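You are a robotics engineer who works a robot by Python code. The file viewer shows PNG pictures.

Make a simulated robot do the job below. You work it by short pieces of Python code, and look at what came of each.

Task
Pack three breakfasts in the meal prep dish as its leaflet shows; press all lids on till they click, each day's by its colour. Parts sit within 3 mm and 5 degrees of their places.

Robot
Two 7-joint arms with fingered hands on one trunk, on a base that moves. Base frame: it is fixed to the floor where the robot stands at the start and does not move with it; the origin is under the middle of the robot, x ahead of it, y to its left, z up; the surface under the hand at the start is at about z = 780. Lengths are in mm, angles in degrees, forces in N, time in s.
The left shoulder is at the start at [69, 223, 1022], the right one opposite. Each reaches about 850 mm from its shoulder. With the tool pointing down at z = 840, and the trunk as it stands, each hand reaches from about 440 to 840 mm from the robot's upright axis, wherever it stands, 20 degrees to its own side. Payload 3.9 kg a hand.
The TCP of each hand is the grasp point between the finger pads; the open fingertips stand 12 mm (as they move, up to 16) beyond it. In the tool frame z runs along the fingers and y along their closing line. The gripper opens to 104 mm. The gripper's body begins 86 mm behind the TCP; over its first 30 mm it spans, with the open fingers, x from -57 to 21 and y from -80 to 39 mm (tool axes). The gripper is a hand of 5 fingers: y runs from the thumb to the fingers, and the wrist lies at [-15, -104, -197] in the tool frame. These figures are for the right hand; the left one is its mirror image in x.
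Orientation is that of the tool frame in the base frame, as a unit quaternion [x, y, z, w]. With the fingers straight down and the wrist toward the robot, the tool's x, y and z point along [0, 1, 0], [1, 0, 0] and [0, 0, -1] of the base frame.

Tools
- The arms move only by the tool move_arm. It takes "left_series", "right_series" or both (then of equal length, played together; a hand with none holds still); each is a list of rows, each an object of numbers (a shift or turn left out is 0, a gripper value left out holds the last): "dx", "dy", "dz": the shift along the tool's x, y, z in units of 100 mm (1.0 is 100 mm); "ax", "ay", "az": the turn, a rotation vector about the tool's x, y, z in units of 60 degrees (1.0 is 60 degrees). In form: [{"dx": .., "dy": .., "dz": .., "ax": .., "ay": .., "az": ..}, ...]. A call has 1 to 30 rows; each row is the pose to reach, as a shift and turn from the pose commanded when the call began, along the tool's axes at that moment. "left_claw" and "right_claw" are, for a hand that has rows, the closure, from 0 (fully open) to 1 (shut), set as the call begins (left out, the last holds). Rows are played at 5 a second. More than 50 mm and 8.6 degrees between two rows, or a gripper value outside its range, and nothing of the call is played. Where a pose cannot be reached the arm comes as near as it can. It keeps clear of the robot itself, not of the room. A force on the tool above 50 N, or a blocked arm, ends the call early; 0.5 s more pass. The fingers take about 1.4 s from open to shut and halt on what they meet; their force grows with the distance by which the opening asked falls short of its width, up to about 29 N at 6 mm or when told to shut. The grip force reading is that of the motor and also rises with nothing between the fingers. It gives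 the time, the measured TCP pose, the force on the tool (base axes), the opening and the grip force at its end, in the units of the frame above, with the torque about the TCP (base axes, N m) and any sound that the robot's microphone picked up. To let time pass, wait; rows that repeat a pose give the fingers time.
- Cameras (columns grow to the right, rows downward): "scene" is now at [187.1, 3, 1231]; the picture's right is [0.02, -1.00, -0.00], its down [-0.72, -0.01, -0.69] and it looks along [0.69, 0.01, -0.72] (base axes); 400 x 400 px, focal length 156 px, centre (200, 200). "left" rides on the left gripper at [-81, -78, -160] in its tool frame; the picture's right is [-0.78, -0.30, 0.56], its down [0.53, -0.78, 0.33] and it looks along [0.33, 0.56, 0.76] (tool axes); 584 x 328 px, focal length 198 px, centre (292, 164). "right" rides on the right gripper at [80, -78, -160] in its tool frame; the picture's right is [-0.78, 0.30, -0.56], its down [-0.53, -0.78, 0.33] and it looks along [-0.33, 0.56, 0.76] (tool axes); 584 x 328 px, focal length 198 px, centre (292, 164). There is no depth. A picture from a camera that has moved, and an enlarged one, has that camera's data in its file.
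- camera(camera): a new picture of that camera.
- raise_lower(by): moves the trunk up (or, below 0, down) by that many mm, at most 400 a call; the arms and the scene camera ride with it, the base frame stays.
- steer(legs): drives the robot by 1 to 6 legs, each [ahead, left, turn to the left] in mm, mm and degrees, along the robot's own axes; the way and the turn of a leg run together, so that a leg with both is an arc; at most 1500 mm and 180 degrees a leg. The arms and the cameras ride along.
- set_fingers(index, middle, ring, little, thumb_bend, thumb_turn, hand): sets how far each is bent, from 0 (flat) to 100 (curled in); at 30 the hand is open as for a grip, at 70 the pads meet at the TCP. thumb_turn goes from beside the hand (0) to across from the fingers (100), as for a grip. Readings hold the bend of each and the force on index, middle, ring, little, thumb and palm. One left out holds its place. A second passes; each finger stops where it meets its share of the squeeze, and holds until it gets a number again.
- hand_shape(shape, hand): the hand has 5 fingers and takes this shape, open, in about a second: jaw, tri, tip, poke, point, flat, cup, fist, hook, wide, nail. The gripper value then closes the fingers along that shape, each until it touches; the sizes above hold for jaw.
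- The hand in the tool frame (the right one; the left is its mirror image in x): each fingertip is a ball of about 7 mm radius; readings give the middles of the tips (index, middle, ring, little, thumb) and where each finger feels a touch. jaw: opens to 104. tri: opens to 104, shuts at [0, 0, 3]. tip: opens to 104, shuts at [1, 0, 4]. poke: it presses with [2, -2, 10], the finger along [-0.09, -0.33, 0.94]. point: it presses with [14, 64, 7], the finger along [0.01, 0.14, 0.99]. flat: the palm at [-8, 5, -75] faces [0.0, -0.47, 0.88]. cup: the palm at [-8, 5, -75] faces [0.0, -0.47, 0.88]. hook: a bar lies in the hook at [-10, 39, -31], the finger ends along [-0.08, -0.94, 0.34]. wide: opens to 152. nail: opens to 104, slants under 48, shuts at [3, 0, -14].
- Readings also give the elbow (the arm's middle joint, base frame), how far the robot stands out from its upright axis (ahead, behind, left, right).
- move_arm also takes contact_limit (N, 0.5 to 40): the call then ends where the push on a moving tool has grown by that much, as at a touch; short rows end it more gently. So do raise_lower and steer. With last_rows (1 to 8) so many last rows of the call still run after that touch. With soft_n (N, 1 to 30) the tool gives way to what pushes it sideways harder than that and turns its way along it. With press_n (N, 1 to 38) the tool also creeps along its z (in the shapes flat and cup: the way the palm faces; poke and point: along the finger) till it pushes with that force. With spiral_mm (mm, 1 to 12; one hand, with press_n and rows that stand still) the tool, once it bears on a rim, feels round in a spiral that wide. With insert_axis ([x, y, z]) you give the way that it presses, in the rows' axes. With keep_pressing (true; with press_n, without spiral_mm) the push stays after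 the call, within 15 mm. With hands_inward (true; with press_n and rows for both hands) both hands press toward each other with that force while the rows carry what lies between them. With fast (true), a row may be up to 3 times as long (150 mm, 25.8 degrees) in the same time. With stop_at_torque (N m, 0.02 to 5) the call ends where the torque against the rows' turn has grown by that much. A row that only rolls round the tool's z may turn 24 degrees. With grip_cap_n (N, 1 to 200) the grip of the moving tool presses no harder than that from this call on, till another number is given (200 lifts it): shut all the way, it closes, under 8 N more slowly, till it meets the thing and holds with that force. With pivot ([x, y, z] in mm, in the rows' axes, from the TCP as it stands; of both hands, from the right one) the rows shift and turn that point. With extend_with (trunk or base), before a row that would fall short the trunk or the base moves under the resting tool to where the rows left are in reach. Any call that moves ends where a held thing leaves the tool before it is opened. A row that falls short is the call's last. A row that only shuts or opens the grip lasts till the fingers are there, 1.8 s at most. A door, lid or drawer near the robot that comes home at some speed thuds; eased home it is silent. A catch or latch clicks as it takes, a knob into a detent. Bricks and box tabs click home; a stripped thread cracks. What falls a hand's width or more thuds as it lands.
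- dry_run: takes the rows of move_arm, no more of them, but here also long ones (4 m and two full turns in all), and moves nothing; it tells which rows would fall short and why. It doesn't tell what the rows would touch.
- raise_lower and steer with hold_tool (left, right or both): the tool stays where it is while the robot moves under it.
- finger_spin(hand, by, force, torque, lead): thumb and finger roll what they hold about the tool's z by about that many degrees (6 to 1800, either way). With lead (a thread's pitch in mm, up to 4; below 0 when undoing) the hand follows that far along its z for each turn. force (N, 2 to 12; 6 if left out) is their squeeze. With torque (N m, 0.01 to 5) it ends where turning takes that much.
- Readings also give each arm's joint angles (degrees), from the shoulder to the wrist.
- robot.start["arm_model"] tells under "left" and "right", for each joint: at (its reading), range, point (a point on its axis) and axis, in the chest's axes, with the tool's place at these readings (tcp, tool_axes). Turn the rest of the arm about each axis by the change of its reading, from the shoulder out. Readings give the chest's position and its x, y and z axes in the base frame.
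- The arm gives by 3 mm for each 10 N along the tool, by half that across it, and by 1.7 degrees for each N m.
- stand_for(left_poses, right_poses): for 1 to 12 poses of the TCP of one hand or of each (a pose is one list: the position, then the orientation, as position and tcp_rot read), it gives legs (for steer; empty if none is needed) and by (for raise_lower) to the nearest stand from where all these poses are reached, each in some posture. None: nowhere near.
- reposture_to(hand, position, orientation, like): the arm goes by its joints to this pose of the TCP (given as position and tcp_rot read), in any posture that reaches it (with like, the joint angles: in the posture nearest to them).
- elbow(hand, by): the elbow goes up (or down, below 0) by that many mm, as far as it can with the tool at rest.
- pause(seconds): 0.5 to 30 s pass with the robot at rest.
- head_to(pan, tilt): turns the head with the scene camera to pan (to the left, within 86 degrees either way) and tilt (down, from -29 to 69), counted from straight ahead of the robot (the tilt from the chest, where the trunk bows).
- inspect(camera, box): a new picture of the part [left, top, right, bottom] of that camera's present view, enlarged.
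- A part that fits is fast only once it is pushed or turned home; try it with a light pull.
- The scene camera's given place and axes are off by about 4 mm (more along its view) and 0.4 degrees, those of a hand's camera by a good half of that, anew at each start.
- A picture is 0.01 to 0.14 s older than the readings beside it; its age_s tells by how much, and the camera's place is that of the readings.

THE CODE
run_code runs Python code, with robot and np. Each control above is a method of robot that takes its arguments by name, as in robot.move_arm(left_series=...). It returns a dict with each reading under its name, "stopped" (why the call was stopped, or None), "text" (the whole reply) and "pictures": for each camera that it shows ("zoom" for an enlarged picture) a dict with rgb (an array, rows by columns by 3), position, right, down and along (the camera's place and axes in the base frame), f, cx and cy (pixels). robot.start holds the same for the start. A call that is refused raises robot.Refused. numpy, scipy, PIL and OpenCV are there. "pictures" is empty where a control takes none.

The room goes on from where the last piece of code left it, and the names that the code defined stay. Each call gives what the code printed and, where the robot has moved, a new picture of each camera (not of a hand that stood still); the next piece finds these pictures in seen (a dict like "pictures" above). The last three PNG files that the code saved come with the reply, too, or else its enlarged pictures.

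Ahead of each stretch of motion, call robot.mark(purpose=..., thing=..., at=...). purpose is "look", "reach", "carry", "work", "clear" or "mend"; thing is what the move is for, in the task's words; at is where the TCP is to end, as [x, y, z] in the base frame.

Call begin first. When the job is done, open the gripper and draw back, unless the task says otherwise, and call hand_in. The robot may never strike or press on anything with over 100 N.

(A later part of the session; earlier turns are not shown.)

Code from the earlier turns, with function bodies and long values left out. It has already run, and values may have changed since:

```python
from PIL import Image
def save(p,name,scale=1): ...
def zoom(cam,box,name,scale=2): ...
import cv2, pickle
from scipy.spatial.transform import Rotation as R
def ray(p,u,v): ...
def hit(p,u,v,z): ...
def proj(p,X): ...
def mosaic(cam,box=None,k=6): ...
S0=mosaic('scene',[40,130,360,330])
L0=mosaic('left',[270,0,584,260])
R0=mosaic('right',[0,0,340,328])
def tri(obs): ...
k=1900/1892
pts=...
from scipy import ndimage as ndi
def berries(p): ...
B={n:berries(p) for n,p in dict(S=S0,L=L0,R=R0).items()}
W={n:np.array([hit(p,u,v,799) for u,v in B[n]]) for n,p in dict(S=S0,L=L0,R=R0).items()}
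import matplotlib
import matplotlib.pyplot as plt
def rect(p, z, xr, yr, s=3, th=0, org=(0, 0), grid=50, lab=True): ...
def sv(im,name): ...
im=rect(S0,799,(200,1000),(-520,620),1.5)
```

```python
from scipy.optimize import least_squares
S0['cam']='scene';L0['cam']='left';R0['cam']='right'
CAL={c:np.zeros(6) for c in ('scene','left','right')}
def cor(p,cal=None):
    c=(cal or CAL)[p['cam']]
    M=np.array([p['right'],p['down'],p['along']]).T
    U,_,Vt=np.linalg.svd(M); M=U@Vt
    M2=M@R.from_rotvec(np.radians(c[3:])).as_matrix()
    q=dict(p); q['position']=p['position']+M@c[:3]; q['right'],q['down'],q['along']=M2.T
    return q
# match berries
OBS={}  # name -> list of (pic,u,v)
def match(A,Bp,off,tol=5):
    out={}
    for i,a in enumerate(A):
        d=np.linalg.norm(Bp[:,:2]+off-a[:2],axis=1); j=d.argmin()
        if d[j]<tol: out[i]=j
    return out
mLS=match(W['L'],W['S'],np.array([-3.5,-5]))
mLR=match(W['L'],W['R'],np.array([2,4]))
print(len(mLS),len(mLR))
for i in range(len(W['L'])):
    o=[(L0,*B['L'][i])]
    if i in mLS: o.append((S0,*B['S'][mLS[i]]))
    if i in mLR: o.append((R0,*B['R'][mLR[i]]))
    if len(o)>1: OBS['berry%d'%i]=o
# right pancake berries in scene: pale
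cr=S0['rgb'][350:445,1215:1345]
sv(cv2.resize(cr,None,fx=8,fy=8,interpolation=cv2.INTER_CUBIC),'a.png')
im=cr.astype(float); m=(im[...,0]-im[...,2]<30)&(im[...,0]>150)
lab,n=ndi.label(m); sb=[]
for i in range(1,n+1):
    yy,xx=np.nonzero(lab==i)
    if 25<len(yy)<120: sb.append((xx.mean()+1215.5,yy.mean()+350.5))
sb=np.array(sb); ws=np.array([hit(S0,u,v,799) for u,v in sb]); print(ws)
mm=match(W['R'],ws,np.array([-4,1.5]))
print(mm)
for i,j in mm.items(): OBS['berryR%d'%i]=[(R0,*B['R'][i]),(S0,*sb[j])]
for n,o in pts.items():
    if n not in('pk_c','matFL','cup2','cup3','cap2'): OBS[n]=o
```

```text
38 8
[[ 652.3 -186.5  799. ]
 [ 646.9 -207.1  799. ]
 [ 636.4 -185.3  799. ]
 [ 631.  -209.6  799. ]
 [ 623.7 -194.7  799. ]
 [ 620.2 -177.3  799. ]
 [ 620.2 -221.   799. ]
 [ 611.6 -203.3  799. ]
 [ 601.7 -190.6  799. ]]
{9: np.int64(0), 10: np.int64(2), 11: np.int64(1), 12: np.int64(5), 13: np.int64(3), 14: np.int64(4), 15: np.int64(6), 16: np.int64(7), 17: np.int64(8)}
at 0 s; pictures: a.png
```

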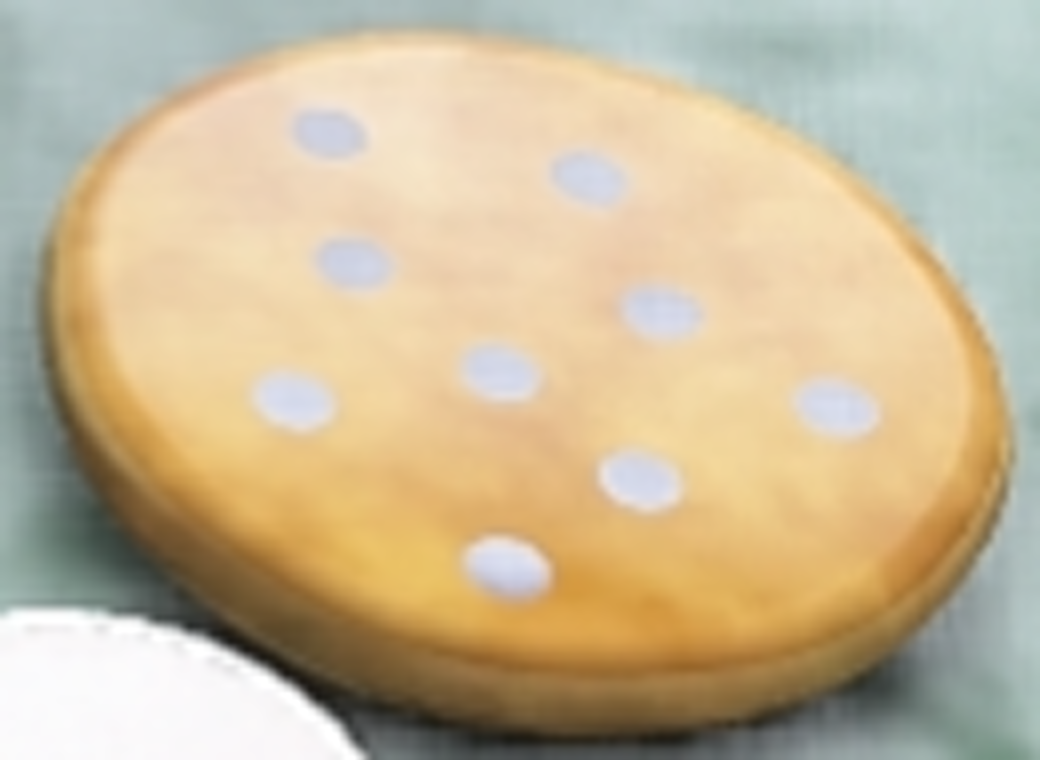

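```python
def run_ba(OBS,groups,extra=None,verbose=True,sig=None):
    names=list(OBS); cams=['scene','left','right']
    X0=np.array([tri([(cor(p),u,v) for p,u,v in OBS[n]])[0] for n in names])
    pics={}
    for i,n in enumerate(names):
        for p,u,v in OBS[n]: pics.setdefault(id(p),[p,[],[],[]]); e=pics[id(p)]; e[1].append(i); e[2].append((u,v)); e[3].append(0.5 if n.startswith('berry') else 1.2)
    gidx=[[i for i,n in enumerate(names) if g(n)] for g in groups]
    def f(x):
        cal={c:x[6*i:6*i+6] for i,c in enumerate(cams)}; X=x[18:].reshape(-1,3); res=[]
        for p,idx,uv,s in pics.values():
            res.append(((proj(cor(p,cal),X[idx])-np.array(uv))/np.array(s)[:,None]).ravel())
        res.append(cal['scene']/np.array([3,3,5,.3,.3,.3]))
        for c in cams[1:]: res.append(cal[c]/np.array([1.7,1.7,2.8,.18,.18,.18]))
        for g in gidx: res.append((X[g,2]-X[g,2].mean())/0.3)
        if extra: res.append(extra(dict(zip(names,X)),cal))
        return np.concatenate(res)
    x0=np.concatenate([CAL[c] for c in cams]+[X0.ravel()])
    s=least_squares(f,x0,loss='soft_l1',f_scale=2)
    cal={c:s.x[6*i:6*i+6] for i,c in enumerate(cams)}
    P=dict(zip(names,s.x[18:].reshape(-1,3)))
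    if verbose:
        print('rms',np.sqrt((s.fun**2).mean()))
        C=np.linalg.inv(s.jac.T@s.jac); sd=np.sqrt(np.diag(C))
        for i,c in enumerate(cams): print(c,np.round(cal[c],2).tolist(),np.round(sd[6*i:6*i+6],2).tolist())
    return cal,P
groups=[lambda n:n.startswith('berry'),lambda n:n.startswith(('dish','wall')),lambda n:n.startswith(('blue','red','yel'))]
cal,P=run_ba(OBS,groups)
CAL.update(cal)
for n in P:
    if not n.startswith('berry'): print(n,P[n],tri([(cor(p),u,v) for p,u,v in OBS[n]])[1])
print(np.mean([P[n][2] for n in P if n.startswith('berry')]))
for n in ('pk_c','matFL','cup2','cup3','cap2'): print(n,*tri([(cor(p),u,v) for p,u,v in pts[n]]))
```

```text
rms 0.30770462623899447
scene [2.28, 1.16, 5.46, -0.26, -0.13, 0.24] [1.64, 1.91, 2.01, 0.07, 0.1, 0.09]
left [0.14, 0.32, 0.72, -0.05, -0.1, -0.01] [1.52, 1.38, 1.99, 0.12, 0.11, 0.11]
right [0.17, -0.65, -2.95, 0.0, 0.0, 0.12] [1.49, 1.33, 2.13, 0.12, 0.12, 0.11]
dishFL [625.1 171.3 832.7] [0.3, 0.2, 0.2]
dishFR [ 499.9 -185.8  832.6] [0.2, 0.2]
dishNL [456.2 231.8 832.7] [0.6, 0.6]
wall1far_l [579.7  59.8 832.5] [0.5, 0.3, 0.3]
wall1far_r [576.   49.3 832.7] [0.1, 0.1, 0.1]
wall2far_l [537.9 -60.4 832.7] [0.1, 0.1]
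wall2far_r [534.3 -70.  832.7] [0.1, 0.1]
wall1near_l [421.6 114.9 832.7] [0.1, 0.1]
wall1near_r [418.1 104.6 832.7] [0.1, 0.1]
blueFL [807.7 110.4 795.9] [0.4, 0.2, 0.3]
blueFR [766.8  -5.3 796.1] [0.1, 0.3, 0.3]
redFL [759.6 -26.5 795.9] [0.5, 0.1, 0.5]
redFR [ 718.8 -143.5  796. ] [0.4, 0.2, 0.5]
yelNL [ 499.2 -243.8  795.9] [0.2, 0.2]
div3FL [ 460.4 -241.   799.2] [0.2, 0.2]
796.3258520656512
pk_c [756.4 297.8 795.7] [2.2, 1.4, 0.8]
matFL [911.9 419.1 789.4] [5.1, 5.1]
cup2 [817.6 253.3 814.6] [0.7, 0.6, 0.4]
cup3 [ 554.8 -145.9  814. ] [0.0, 0.0]
cap2 [720.6 202.7 796.1] [0.5, 0.6, 0.2]
at 0 s; pictures: none, as the robot has not moved
```

```python
TH=np.radians(-19.4); DC=np.array([478.05,23.0])
def d2w(a,b,z=0): return np.array([DC[0]+a*np.cos(TH)-b*np.sin(TH),DC[1]+a*np.sin(TH)+b*np.cos(TH),z])
def w2d(X):
    X=np.asarray(X,float); d=X[...,:2]-DC
    return np.stack([d[...,0]*np.cos(TH)+d[...,1]*np.sin(TH),-d[...,0]*np.sin(TH)+d[...,1]*np.cos(TH),X[...,2]],-1)
def rd(p,z,ar,br,s=4,grid=10): return rect(cor(p),z,ar,br,s,TH,DC,grid)
sv(np.vstack([rd(p,832.7,(-100,100),(-200,200),3.2,20) for p in (S0,L0,R0)]),'a.png')
def crop(p,box,s=6,step=10):
    l,t,r_,b=[int(v) for v in box]
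    im=cv2.resize(p['rgb'][t:b,l:r_],None,fx=s,fy=s,interpolation=cv2.INTER_CUBIC)
    for x in range(int(np.ceil(l/step)*step),r_,step):
        cv2.line(im,(int((x-l)*s),0),(int((x-l)*s),8),(255,0,255),1); cv2.putText(im,str(x),(int((x-l)*s)-12,20),0,0.38,(255,0,255),1,cv2.LINE_AA)
    for y in range(int(np.ceil(t/step)*step),b,step):
        cv2.line(im,(0,int((y-t)*s)),(8,int((y-t)*s)),(255,0,255),1); cv2.putText(im,str(y),(10,int((y-t)*s)+4),0,0.38,(255,0,255),1,cv2.LINE_AA)
    return im
sv(crop(S0,[1400,580,1780,1020],3,20),'b.png')
sv(np.vstack([np.hstack([crop(S0,[570,460,670,560]),crop(S0,[780,520,880,620]),crop(S0,[985,585,1085,685])]),np.hstack([crop(S0,[1225,665,1325,765]),crop(L0,[1500,960,1650,1110],4),crop(R0,[220,1340,370,1490],4)])]),'c.png')
```

```text
at 0 s; pictures: a.png, b.png, c.png
```

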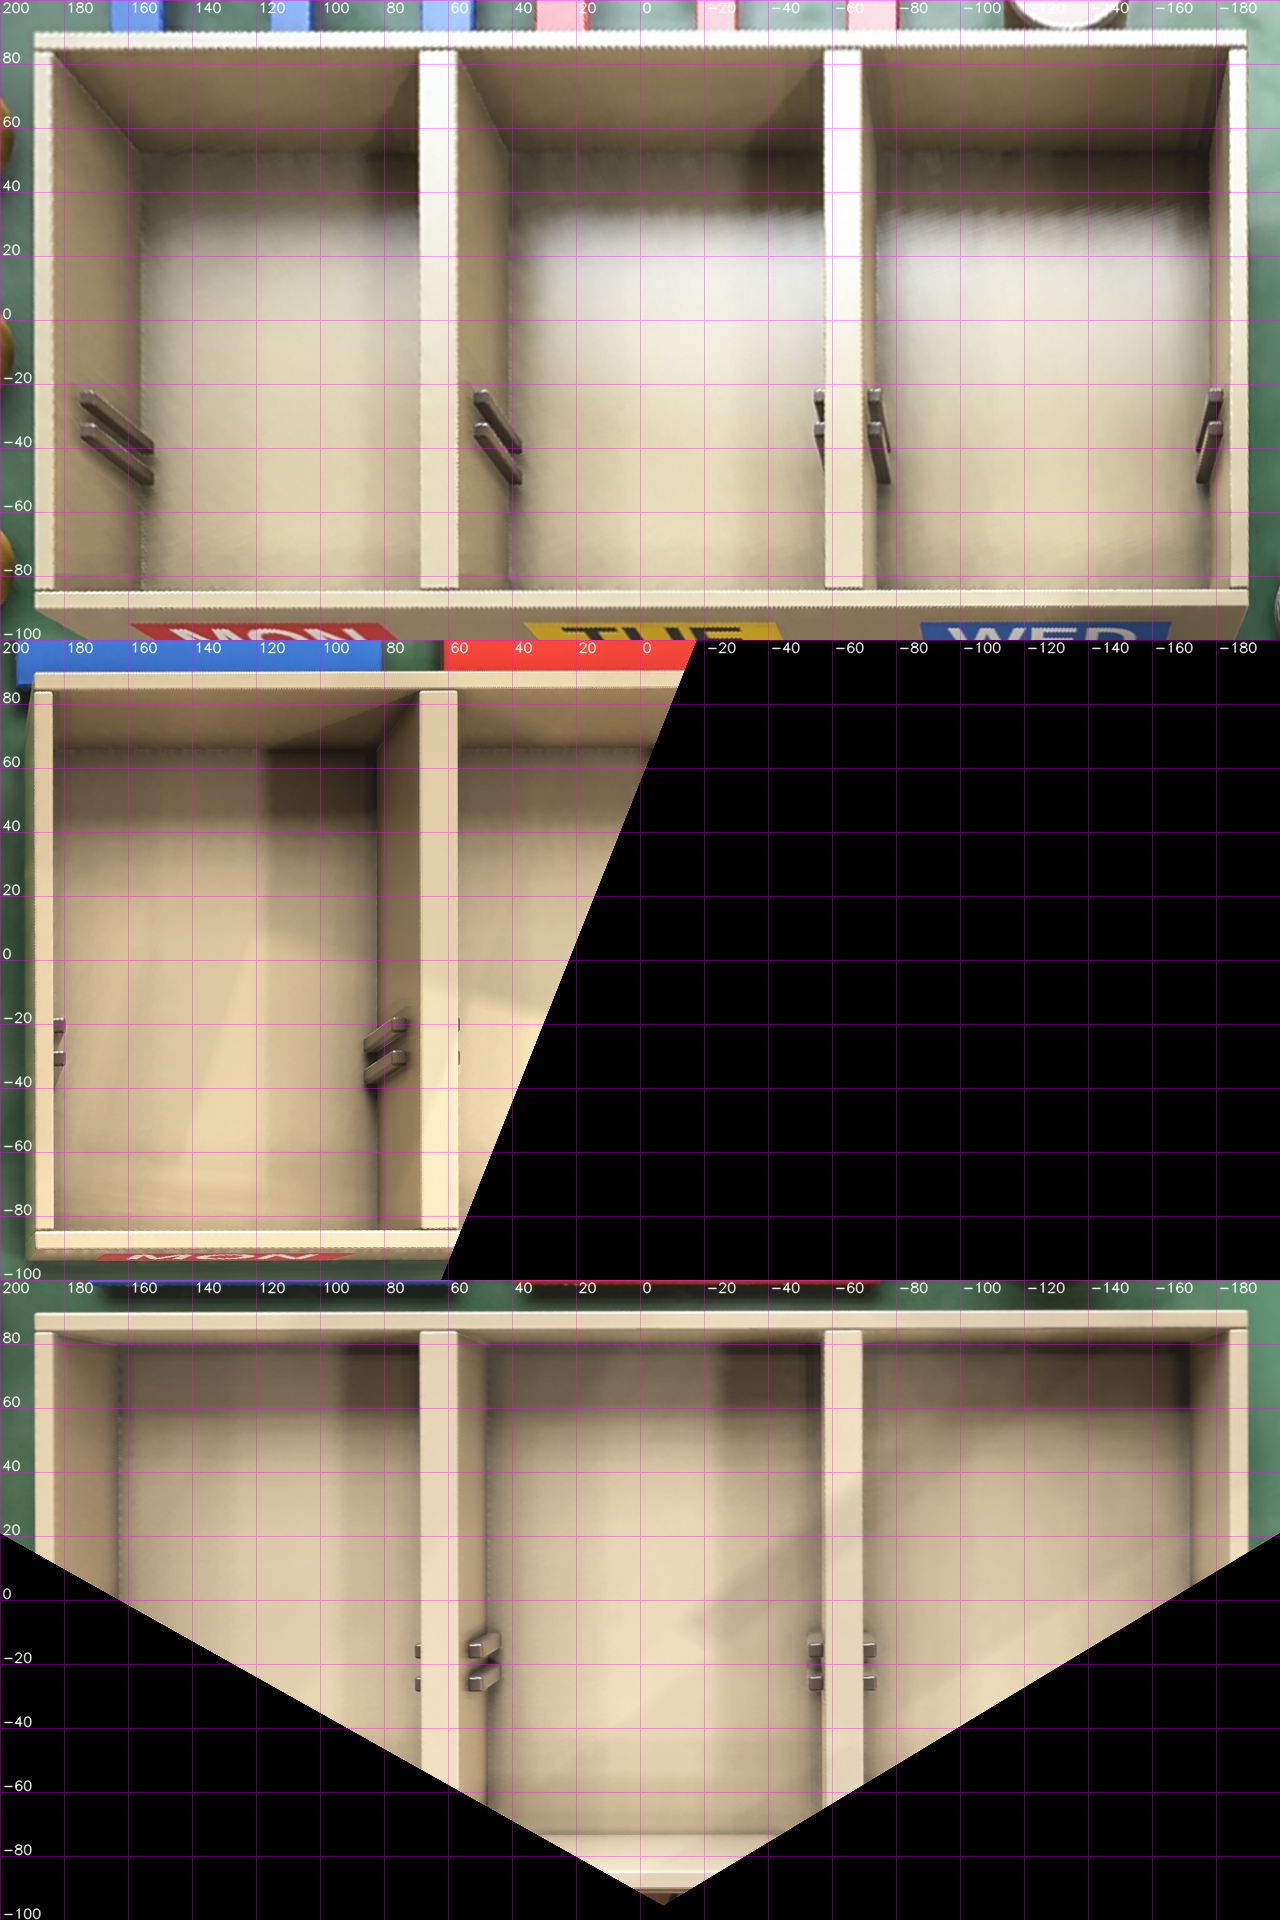

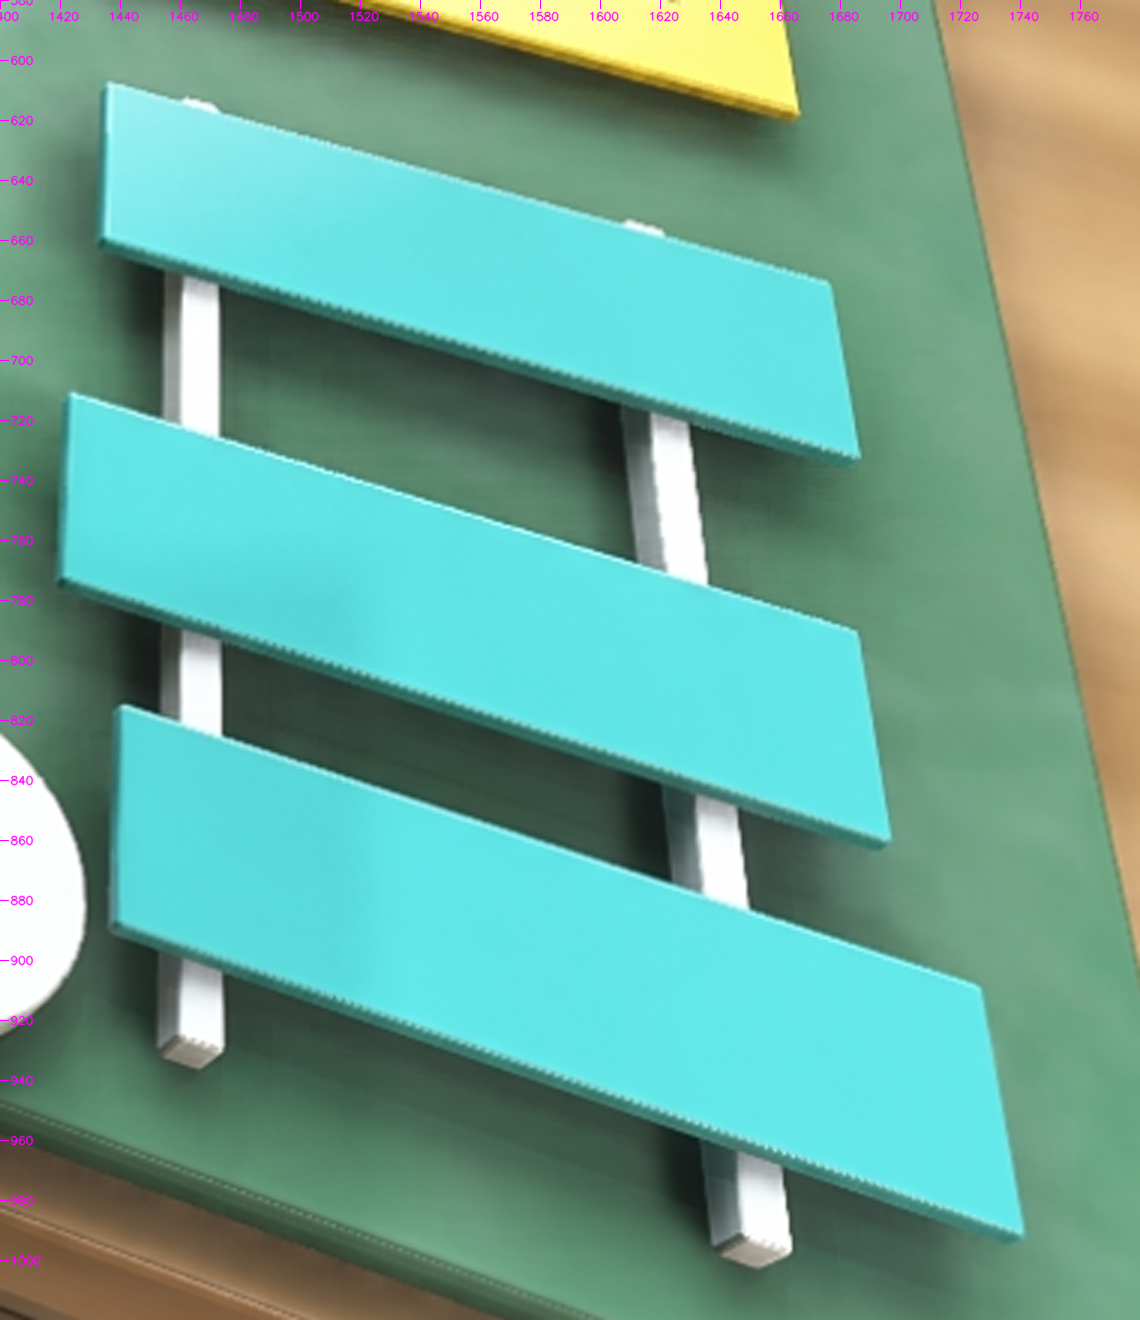

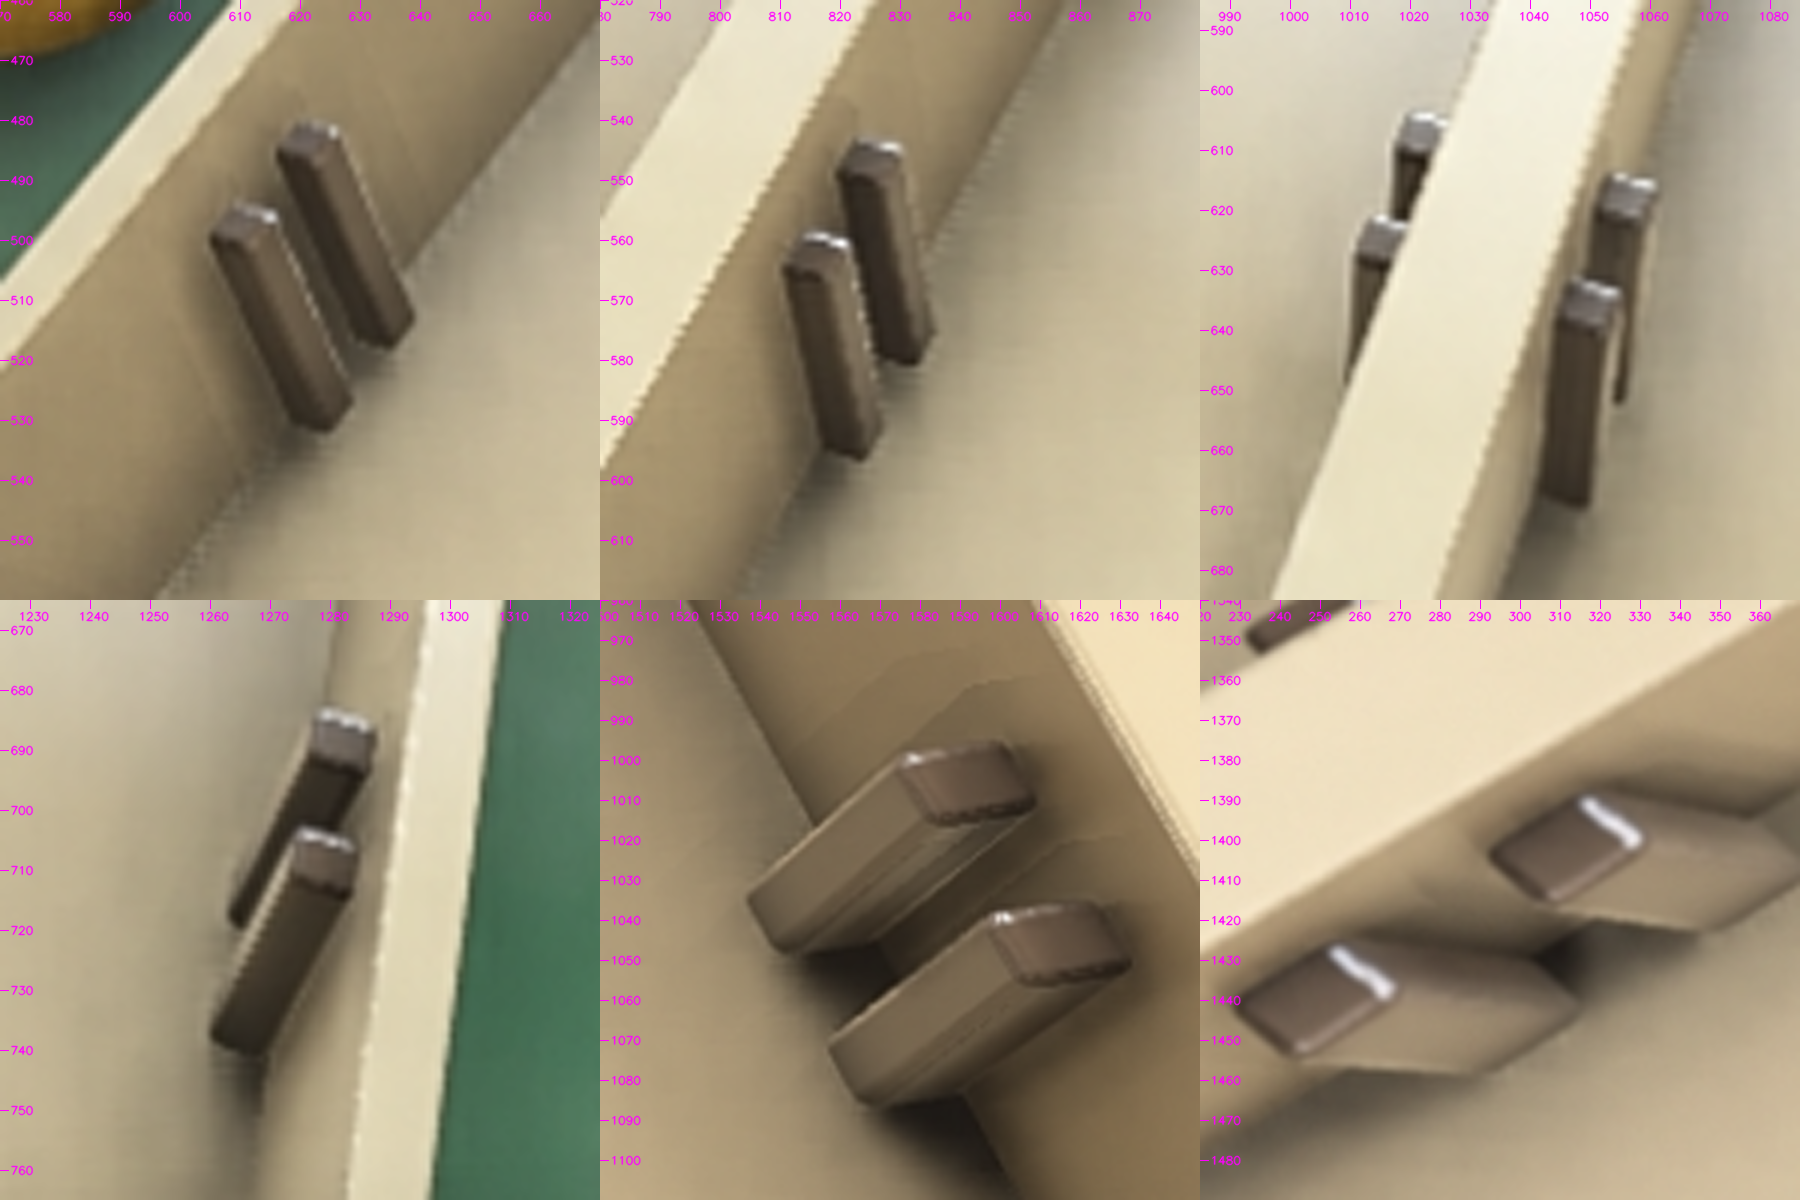

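```python
Sc,Lc,Rc=cor(S0),cor(L0),cor(R0)
print('rib TUE left far',w2d(tri([(Sc,825.3,546.2),(Rc,311.5,1402.5)])[0]),'near',w2d(tri([(Sc,816.3,561.7),(Rc,248.5,1441)])[0]))
print('rib WED left far',w2d(tri([(Sc,1056,617.2),(Rc,727*k,1769*k)])[0]))
# floor height: far wall foot
for nm,p,a0 in (('S',Sc,52.5),('L',Lc,66.5),('R',Rc,79.5)):
    c=w2d(p['position']); print(nm,c, 'floor',c[2]-(c[2]-832.7)*(85-c[0])/(a0-c[0]))
for nm,(u,v) in dict(d3FL=(1435.5,607.3),d3FR=(1677,673.7),d3NR=(1686.7,732),d3NL=(1433.7,658.5),d2FL=(1423.3,710.5),d2FR=(1686,790),d2NR=(1697,860),d2NL=(1420,771.5),d1FL=(1439.7,814.3),d1FR=(1727,908.7),d1NR=(1741.3,991),d1NL=(1437.3,886.5)).items():
    print(nm,w2d(hit(Sc,u,v,799.2)))
def zon(p,u,v,X):  # height at which the ray passes the vertical through X
    d=ray(p,u,v); o=p['position']; t=((X[:2]-o[:2])@d[:2])/(d[:2]@d[:2]); return (o+t*d)[2]
X=hit(Sc,1741.3,991,799.2); print('div bottom',zon(Sc,1736.5,994,X))
X=hit(Sc,1437.3,886.5,799.2); print('div bottom',zon(Sc,1435.3,890.5,X))
for z in (796,):
    X=hit(Sc,1664.3,993.5,z); print(w2d(X),'rail foot',zon(Sc,1653,1003,X)); print(w2d(hit(Sc,1646,989.5,z)),w2d(hit(Sc,1459,924.5,z)),w2d(hit(Sc,1475,928,z)))
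X=hit(Sc,1288,834,832.7); print('dish NR',w2d(X),'foot',zon(Sc,1261,872,X))
X=hit(Sc,519,568,832.7); print('dish NL',w2d(X),'foot',zon(Sc,550,618,X))
print('mat',w2d(hit(Sc,1821,1101,786)),w2d(hit(Sc,96,473,786)),w2d(hit(Sc,1674,410,786)))
for n in ('blueFL','blueFR','redFL','redFR','yelNL'): print(n,w2d(P[n]))
sv(rd(S0,796,(-120,300),(-420,520),2,20),'a.png')
sv(rd(L0,796,(-120,300),(0,520),3,20),'b.png')
sv(rd(R0,796,(20,300),(-420,420),2.2,20),'c.png')
```

```text
rib TUE left far [-17.4  54.  822.5] near [-28.1  53.8 822.8]
rib WED left far [-16.9 -71.9 822.3]
S [-264.3 -116.6 1226.2] floor 792.3204434054569
L [-125.8  223.2 1248.9] floor 792.6664076560912
R [  38.8  -44.6 1238.8] floor 777.8747786901786
d3FL [  71.6 -254.9  799.2]
d3FR [  72.3 -367.8  799.2]
d3NR [  40.  -367.8  799.2]
d3NL [  39.7 -254.7  799.2]
d2FL [   8.5 -250.6  799.2]
d2FR [   9.  -363.4  799.2]
d2NR [ -23.3 -363.3  799.2]
d2NL [ -23.6 -250.1  799.2]
d1FL [ -41.  -259.   799.2]
d1FR [ -40.8 -372.   799.2]
d1NR [ -72.8 -372.   799.2]
d1NL [ -73.3 -258.6  799.2]
div bottom 795.6020136983427
div bottom 795.5193819100181
[ -82.9 -345.1  796. ] rail foot 785.6607567690804
[ -83.9 -338.5  796. ] [ -84.5 -268.5  796. ] [ -83.6 -274.7  796. ]
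dish NR [ -88.1 -190.3  832.7] foot 785.8084091100293
dish NL [-89.  189.4 832.7] foot 785.1446252462785
mat [ -97.9 -401.4  786. ] [-100.5  519.1  786. ] [ 291.4 -400.4  786. ]
blueFL [281.9 191.9 795.9]
blueFR [281.7  69.2 796.1]
redFL [282.   46.8 795.9]
redFR [282.4 -77.1 796. ]
yelNL [ 108.6 -244.6  795.9]
at 0 s; pictures: a.png, b.png, c.png
```

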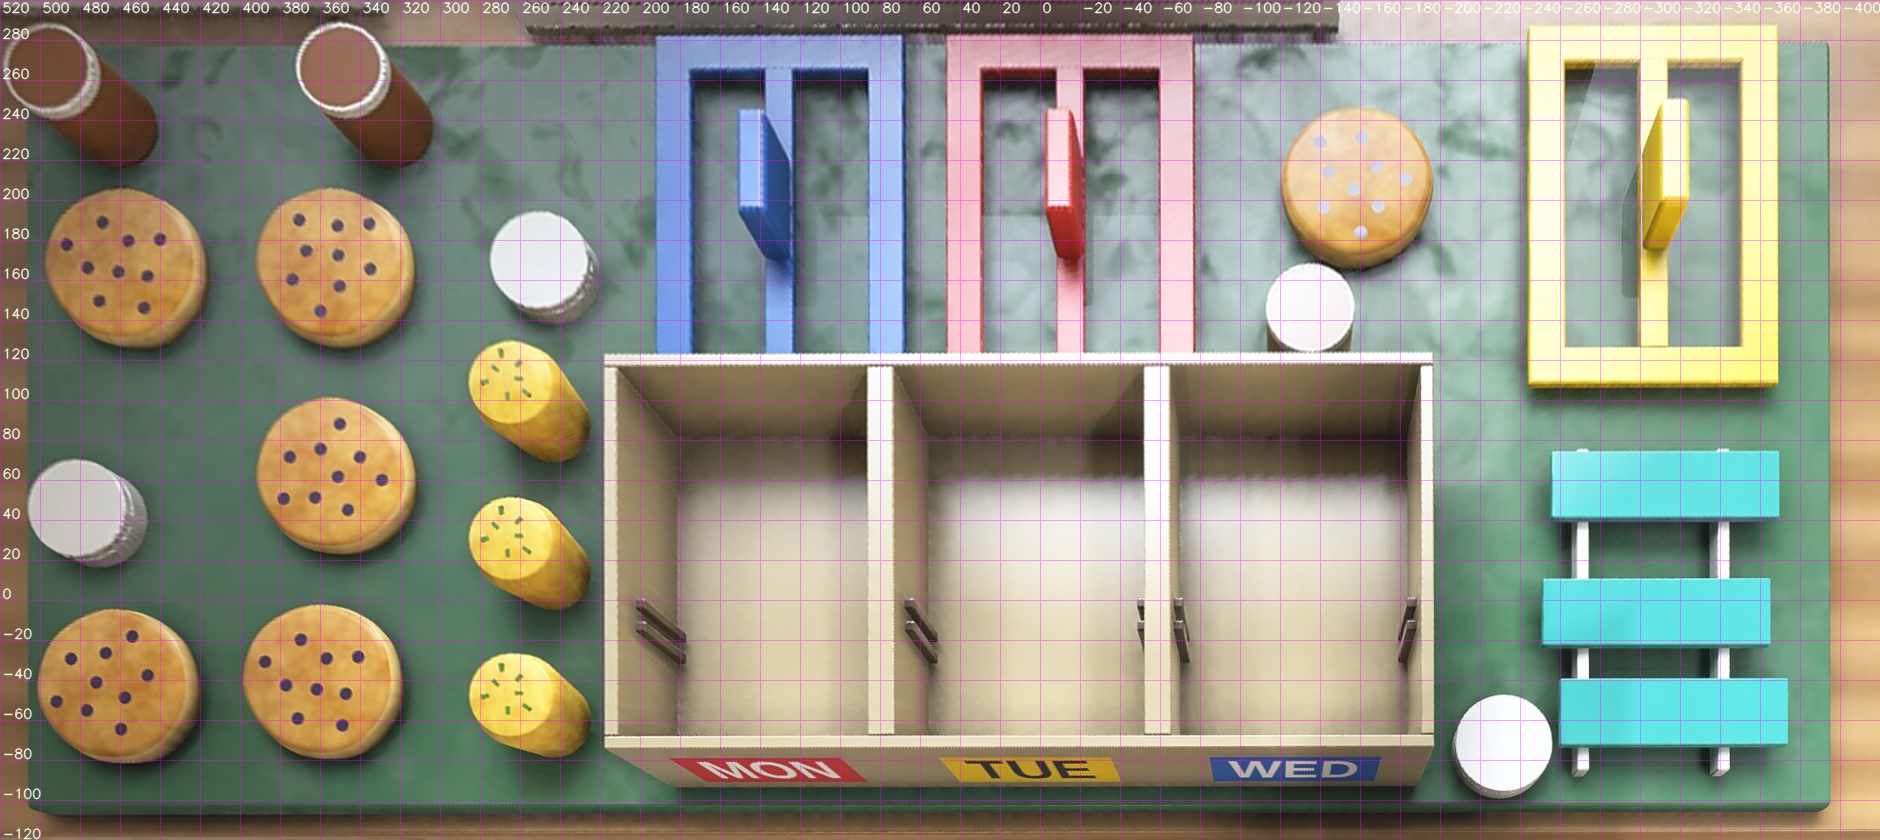

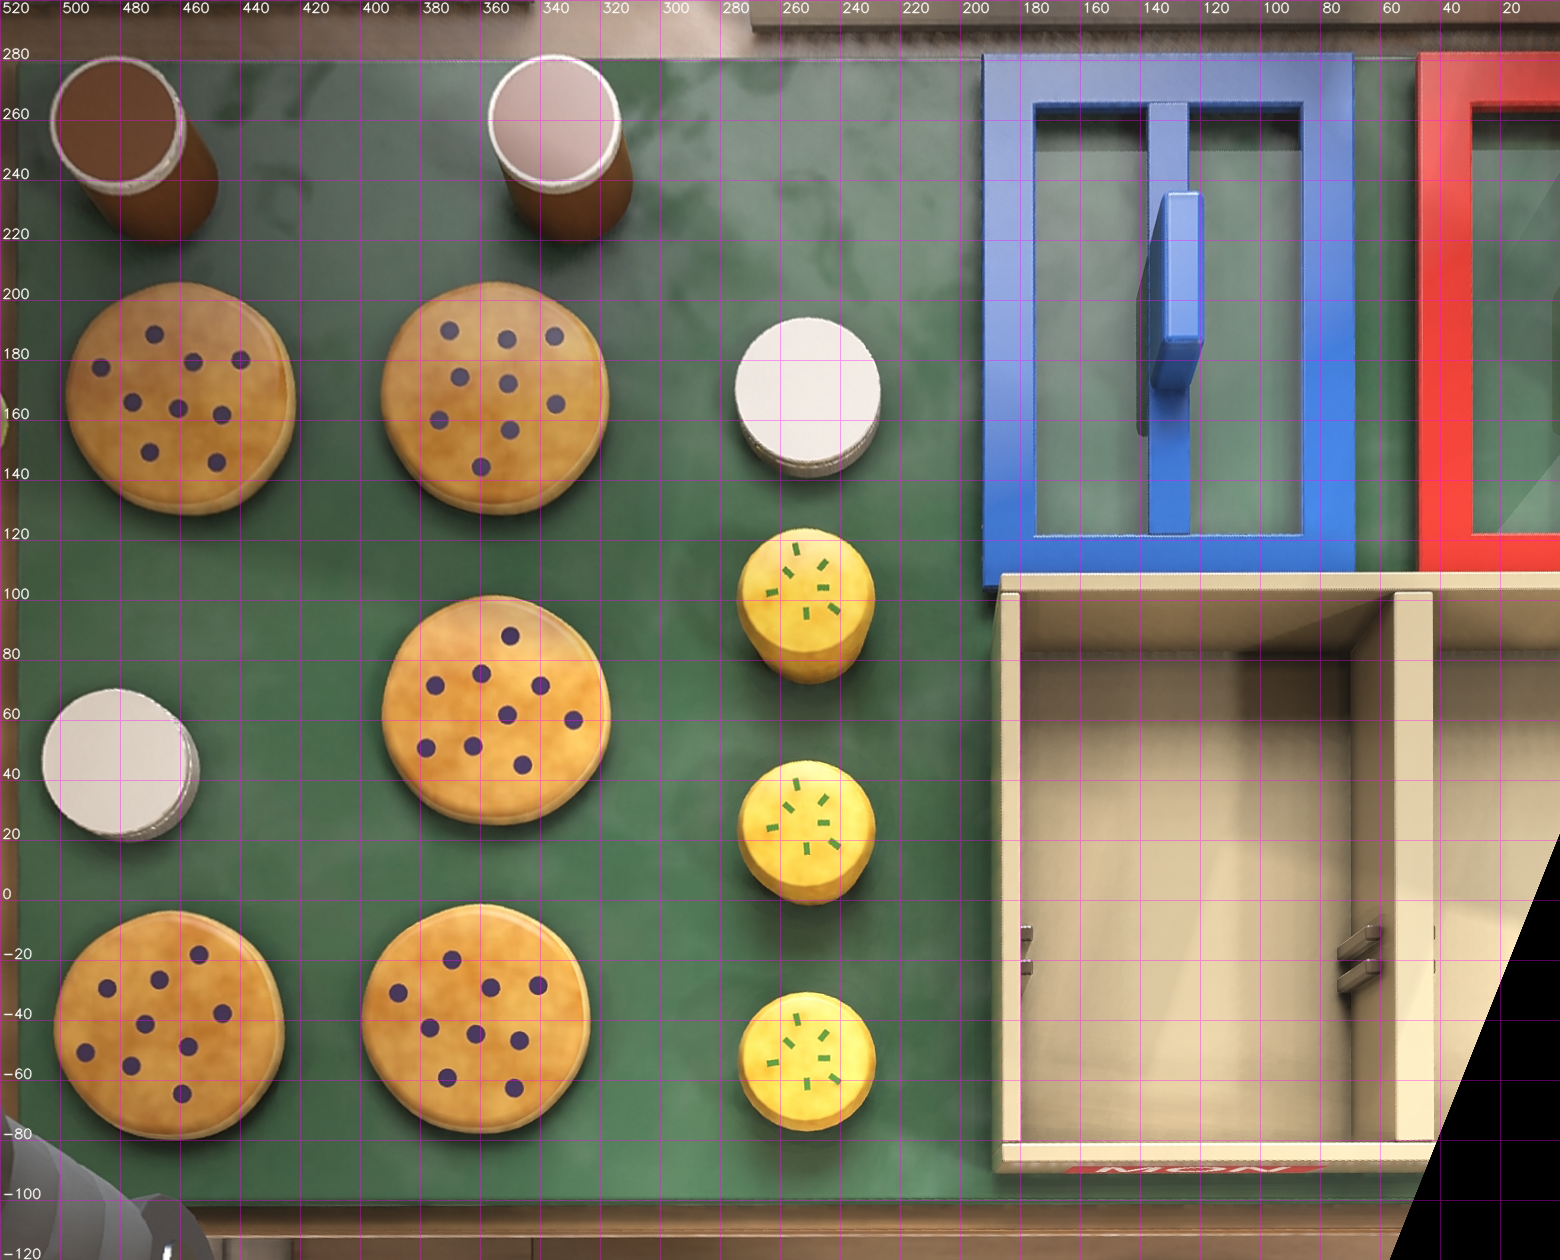

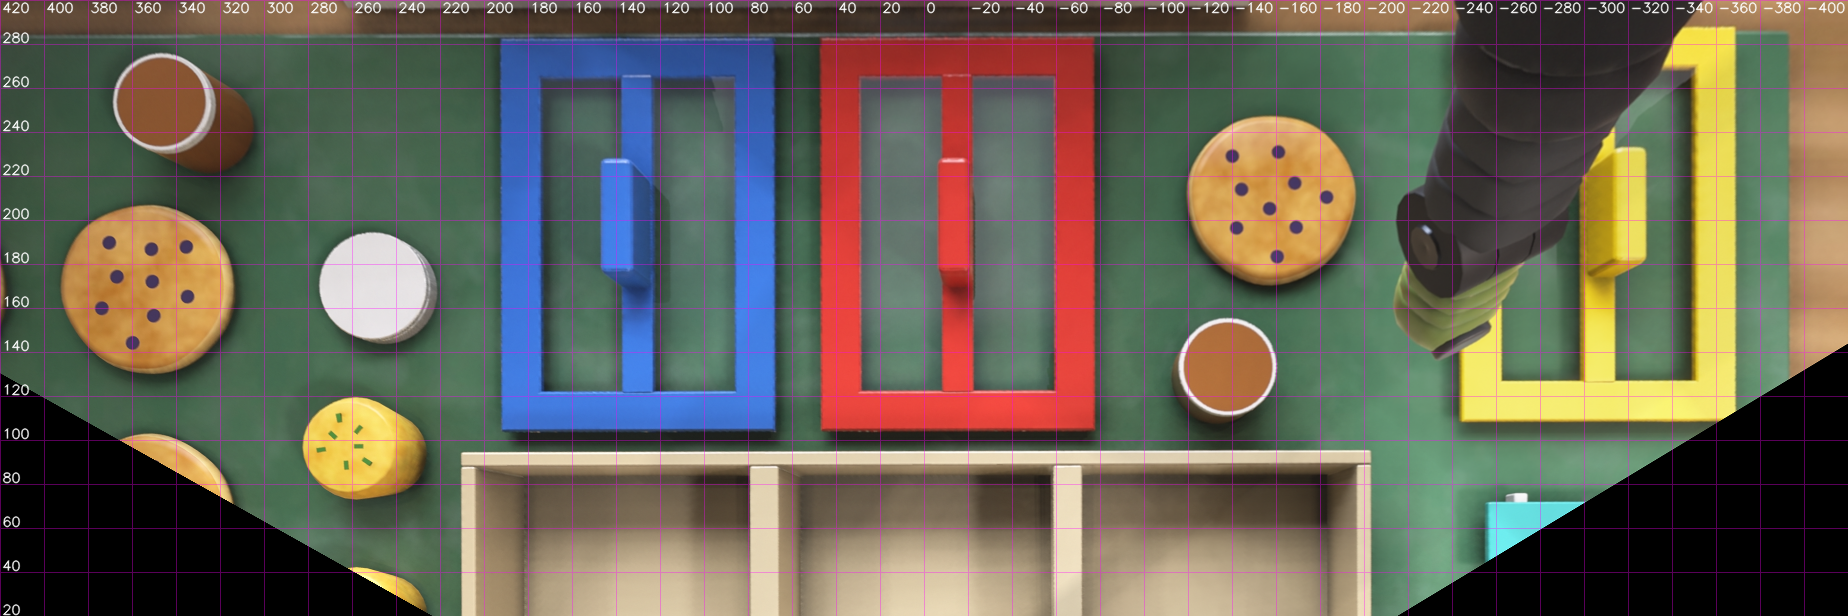

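```python
R1=mosaic('right',[160,0,370,200]); R1['cam']='right'
S1=mosaic('scene',[160,88,280,190]); S1['cam']='scene'
# leaflet points
lp={'BL':[(Sc,768,208),(Lc,584,499),(Rc,967*k,386*k)],'BR':[(Sc,1282,314),(Rc,1645*k,1163*k)],
 'x56':[(Sc,905,107),(Lc,791,144),(Rc,1300*k,440*k)],'x78':[(Sc,1160,157),(Rc,1672*k,848*k)]}
LP={n:w2d(tri(o)[0]) for n,o in lp.items()}
for n in lp: print(n,LP[n],tri(lp[n])[1])
sv(S1['rgb'],'a.png'); sv(R1['rgb'],'b.png')
```

```text
BL [305.6 270.9 780.9] [1.9, 0.9, 2.0]
BR [ 307.4 -149.7  782.2] [0.8, 0.8]
x56 [352.3 161.8 865.6] [0.9, 0.3, 0.6]
x78 [375.1 -42.5 852. ] [6.4, 6.4]
at 0 s; pictures: a.png, b.png
```

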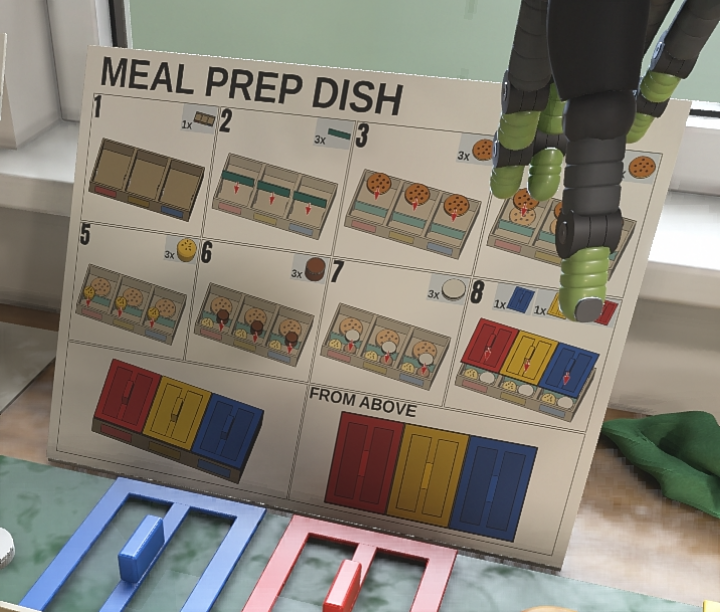

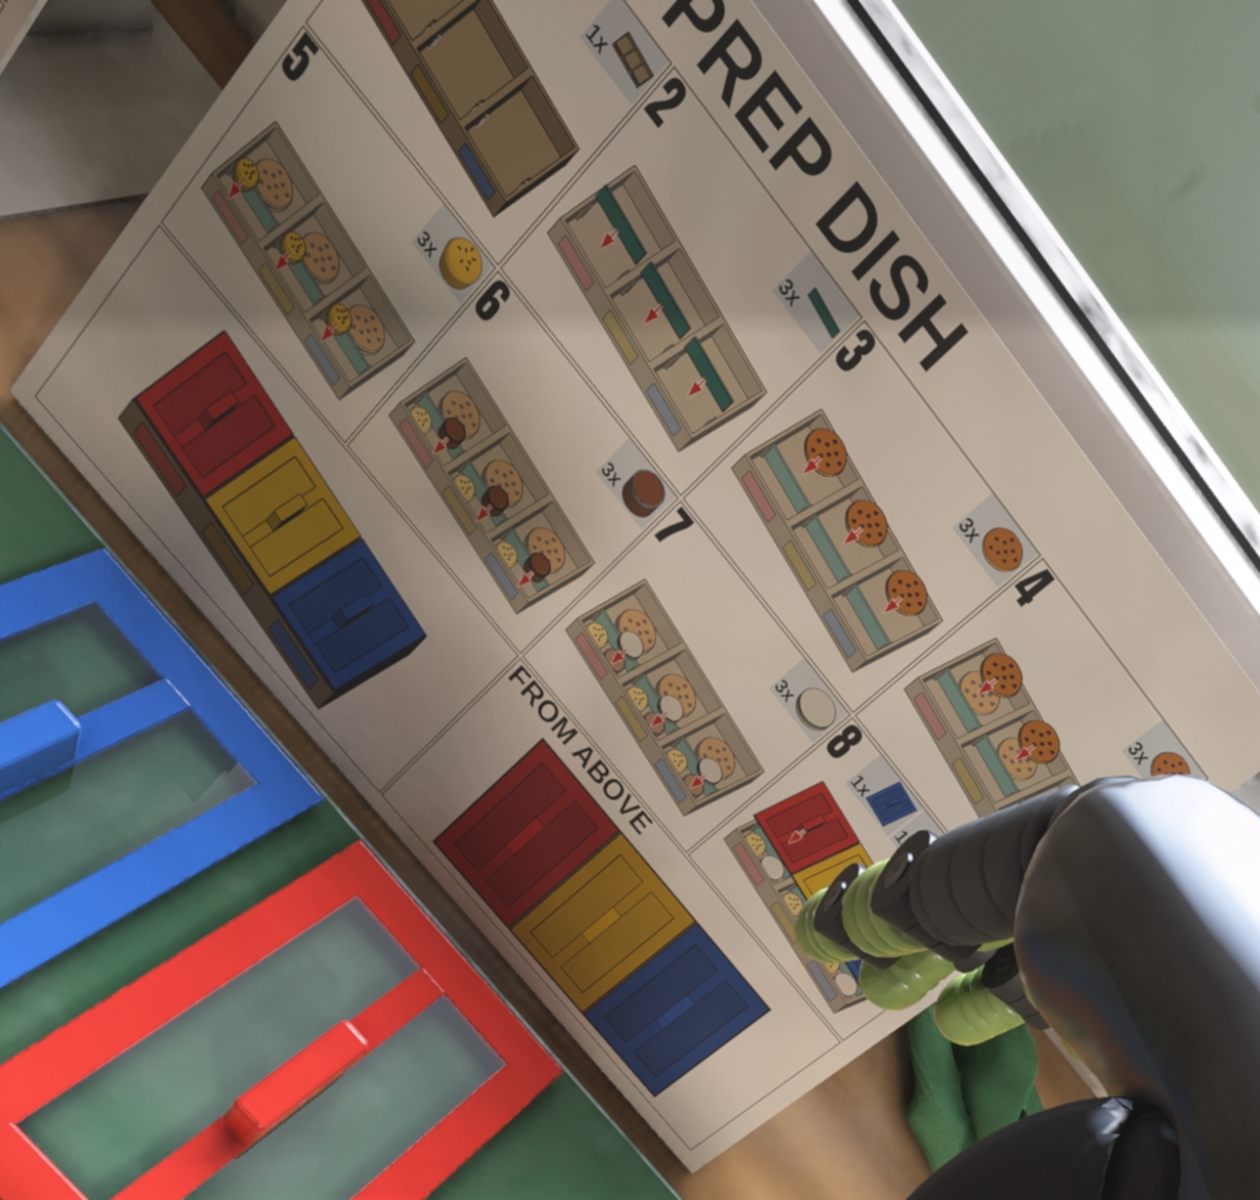

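```python
R1c,S1c=cor(R1),cor(S1)
o=[(S1c,356,120),(R1c,851,315)]
Xa=tri(o); print(w2d(Xa[0]),Xa[1])
o=[(S1c,221,106),(R1c,686,57)]
Xb=tri(o); print(w2d(Xb[0]),Xb[1])
Pts=np.array([d2w(*LP['BL']),d2w(*LP['BR']),d2w(*LP['x56']),Xa[0],Xb[0]])
c0=Pts.mean(0); nrm=np.linalg.svd(Pts-c0)[2][2]; nrm*=np.sign(nrm[2]); print(nrm*100,(Pts-c0)@nrm)
eu=np.cross([0,0,1],nrm); eu/=np.linalg.norm(eu); ev=np.cross(nrm,eu); O=Pts[0]
print(eu*100,ev*100)
def leaf(p,ur,vr,s):
    u=ur[0]+(np.arange(int((ur[1]-ur[0])*s))+0.5)/s; v=vr[1]-(np.arange(int((vr[1]-vr[0])*s))+0.5)/s
    V,U=np.meshgrid(v,u,indexing='ij'); X=O+U[...,None]*eu+V[...,None]*ev
    uv=proj(cor(p),X)-0.5
    return cv2.remap(p['rgb'],uv[...,0].astype(np.float32),uv[...,1].astype(np.float32),cv2.INTER_CUBIC)
sv(leaf(R1,(0,425),(0,300),4),'a.png')
sv(np.vstack([leaf(R1,(105,315),(100,175),9),leaf(S1,(105,315),(100,175),9)]),'b.png')
```

```text
[ 427.3   59.8 1021.2] [1.7, 1.7]
[ 459.6  169.4 1011.4] [0.3, 0.3]
[-81.   30.   50.5] [  2.2  -4.7   3.1  15.3 -15.9]
[-34.7 -93.8   0. ] [ 47.3 -17.5  86.3]
at 0 s; pictures: a.png, b.png
```

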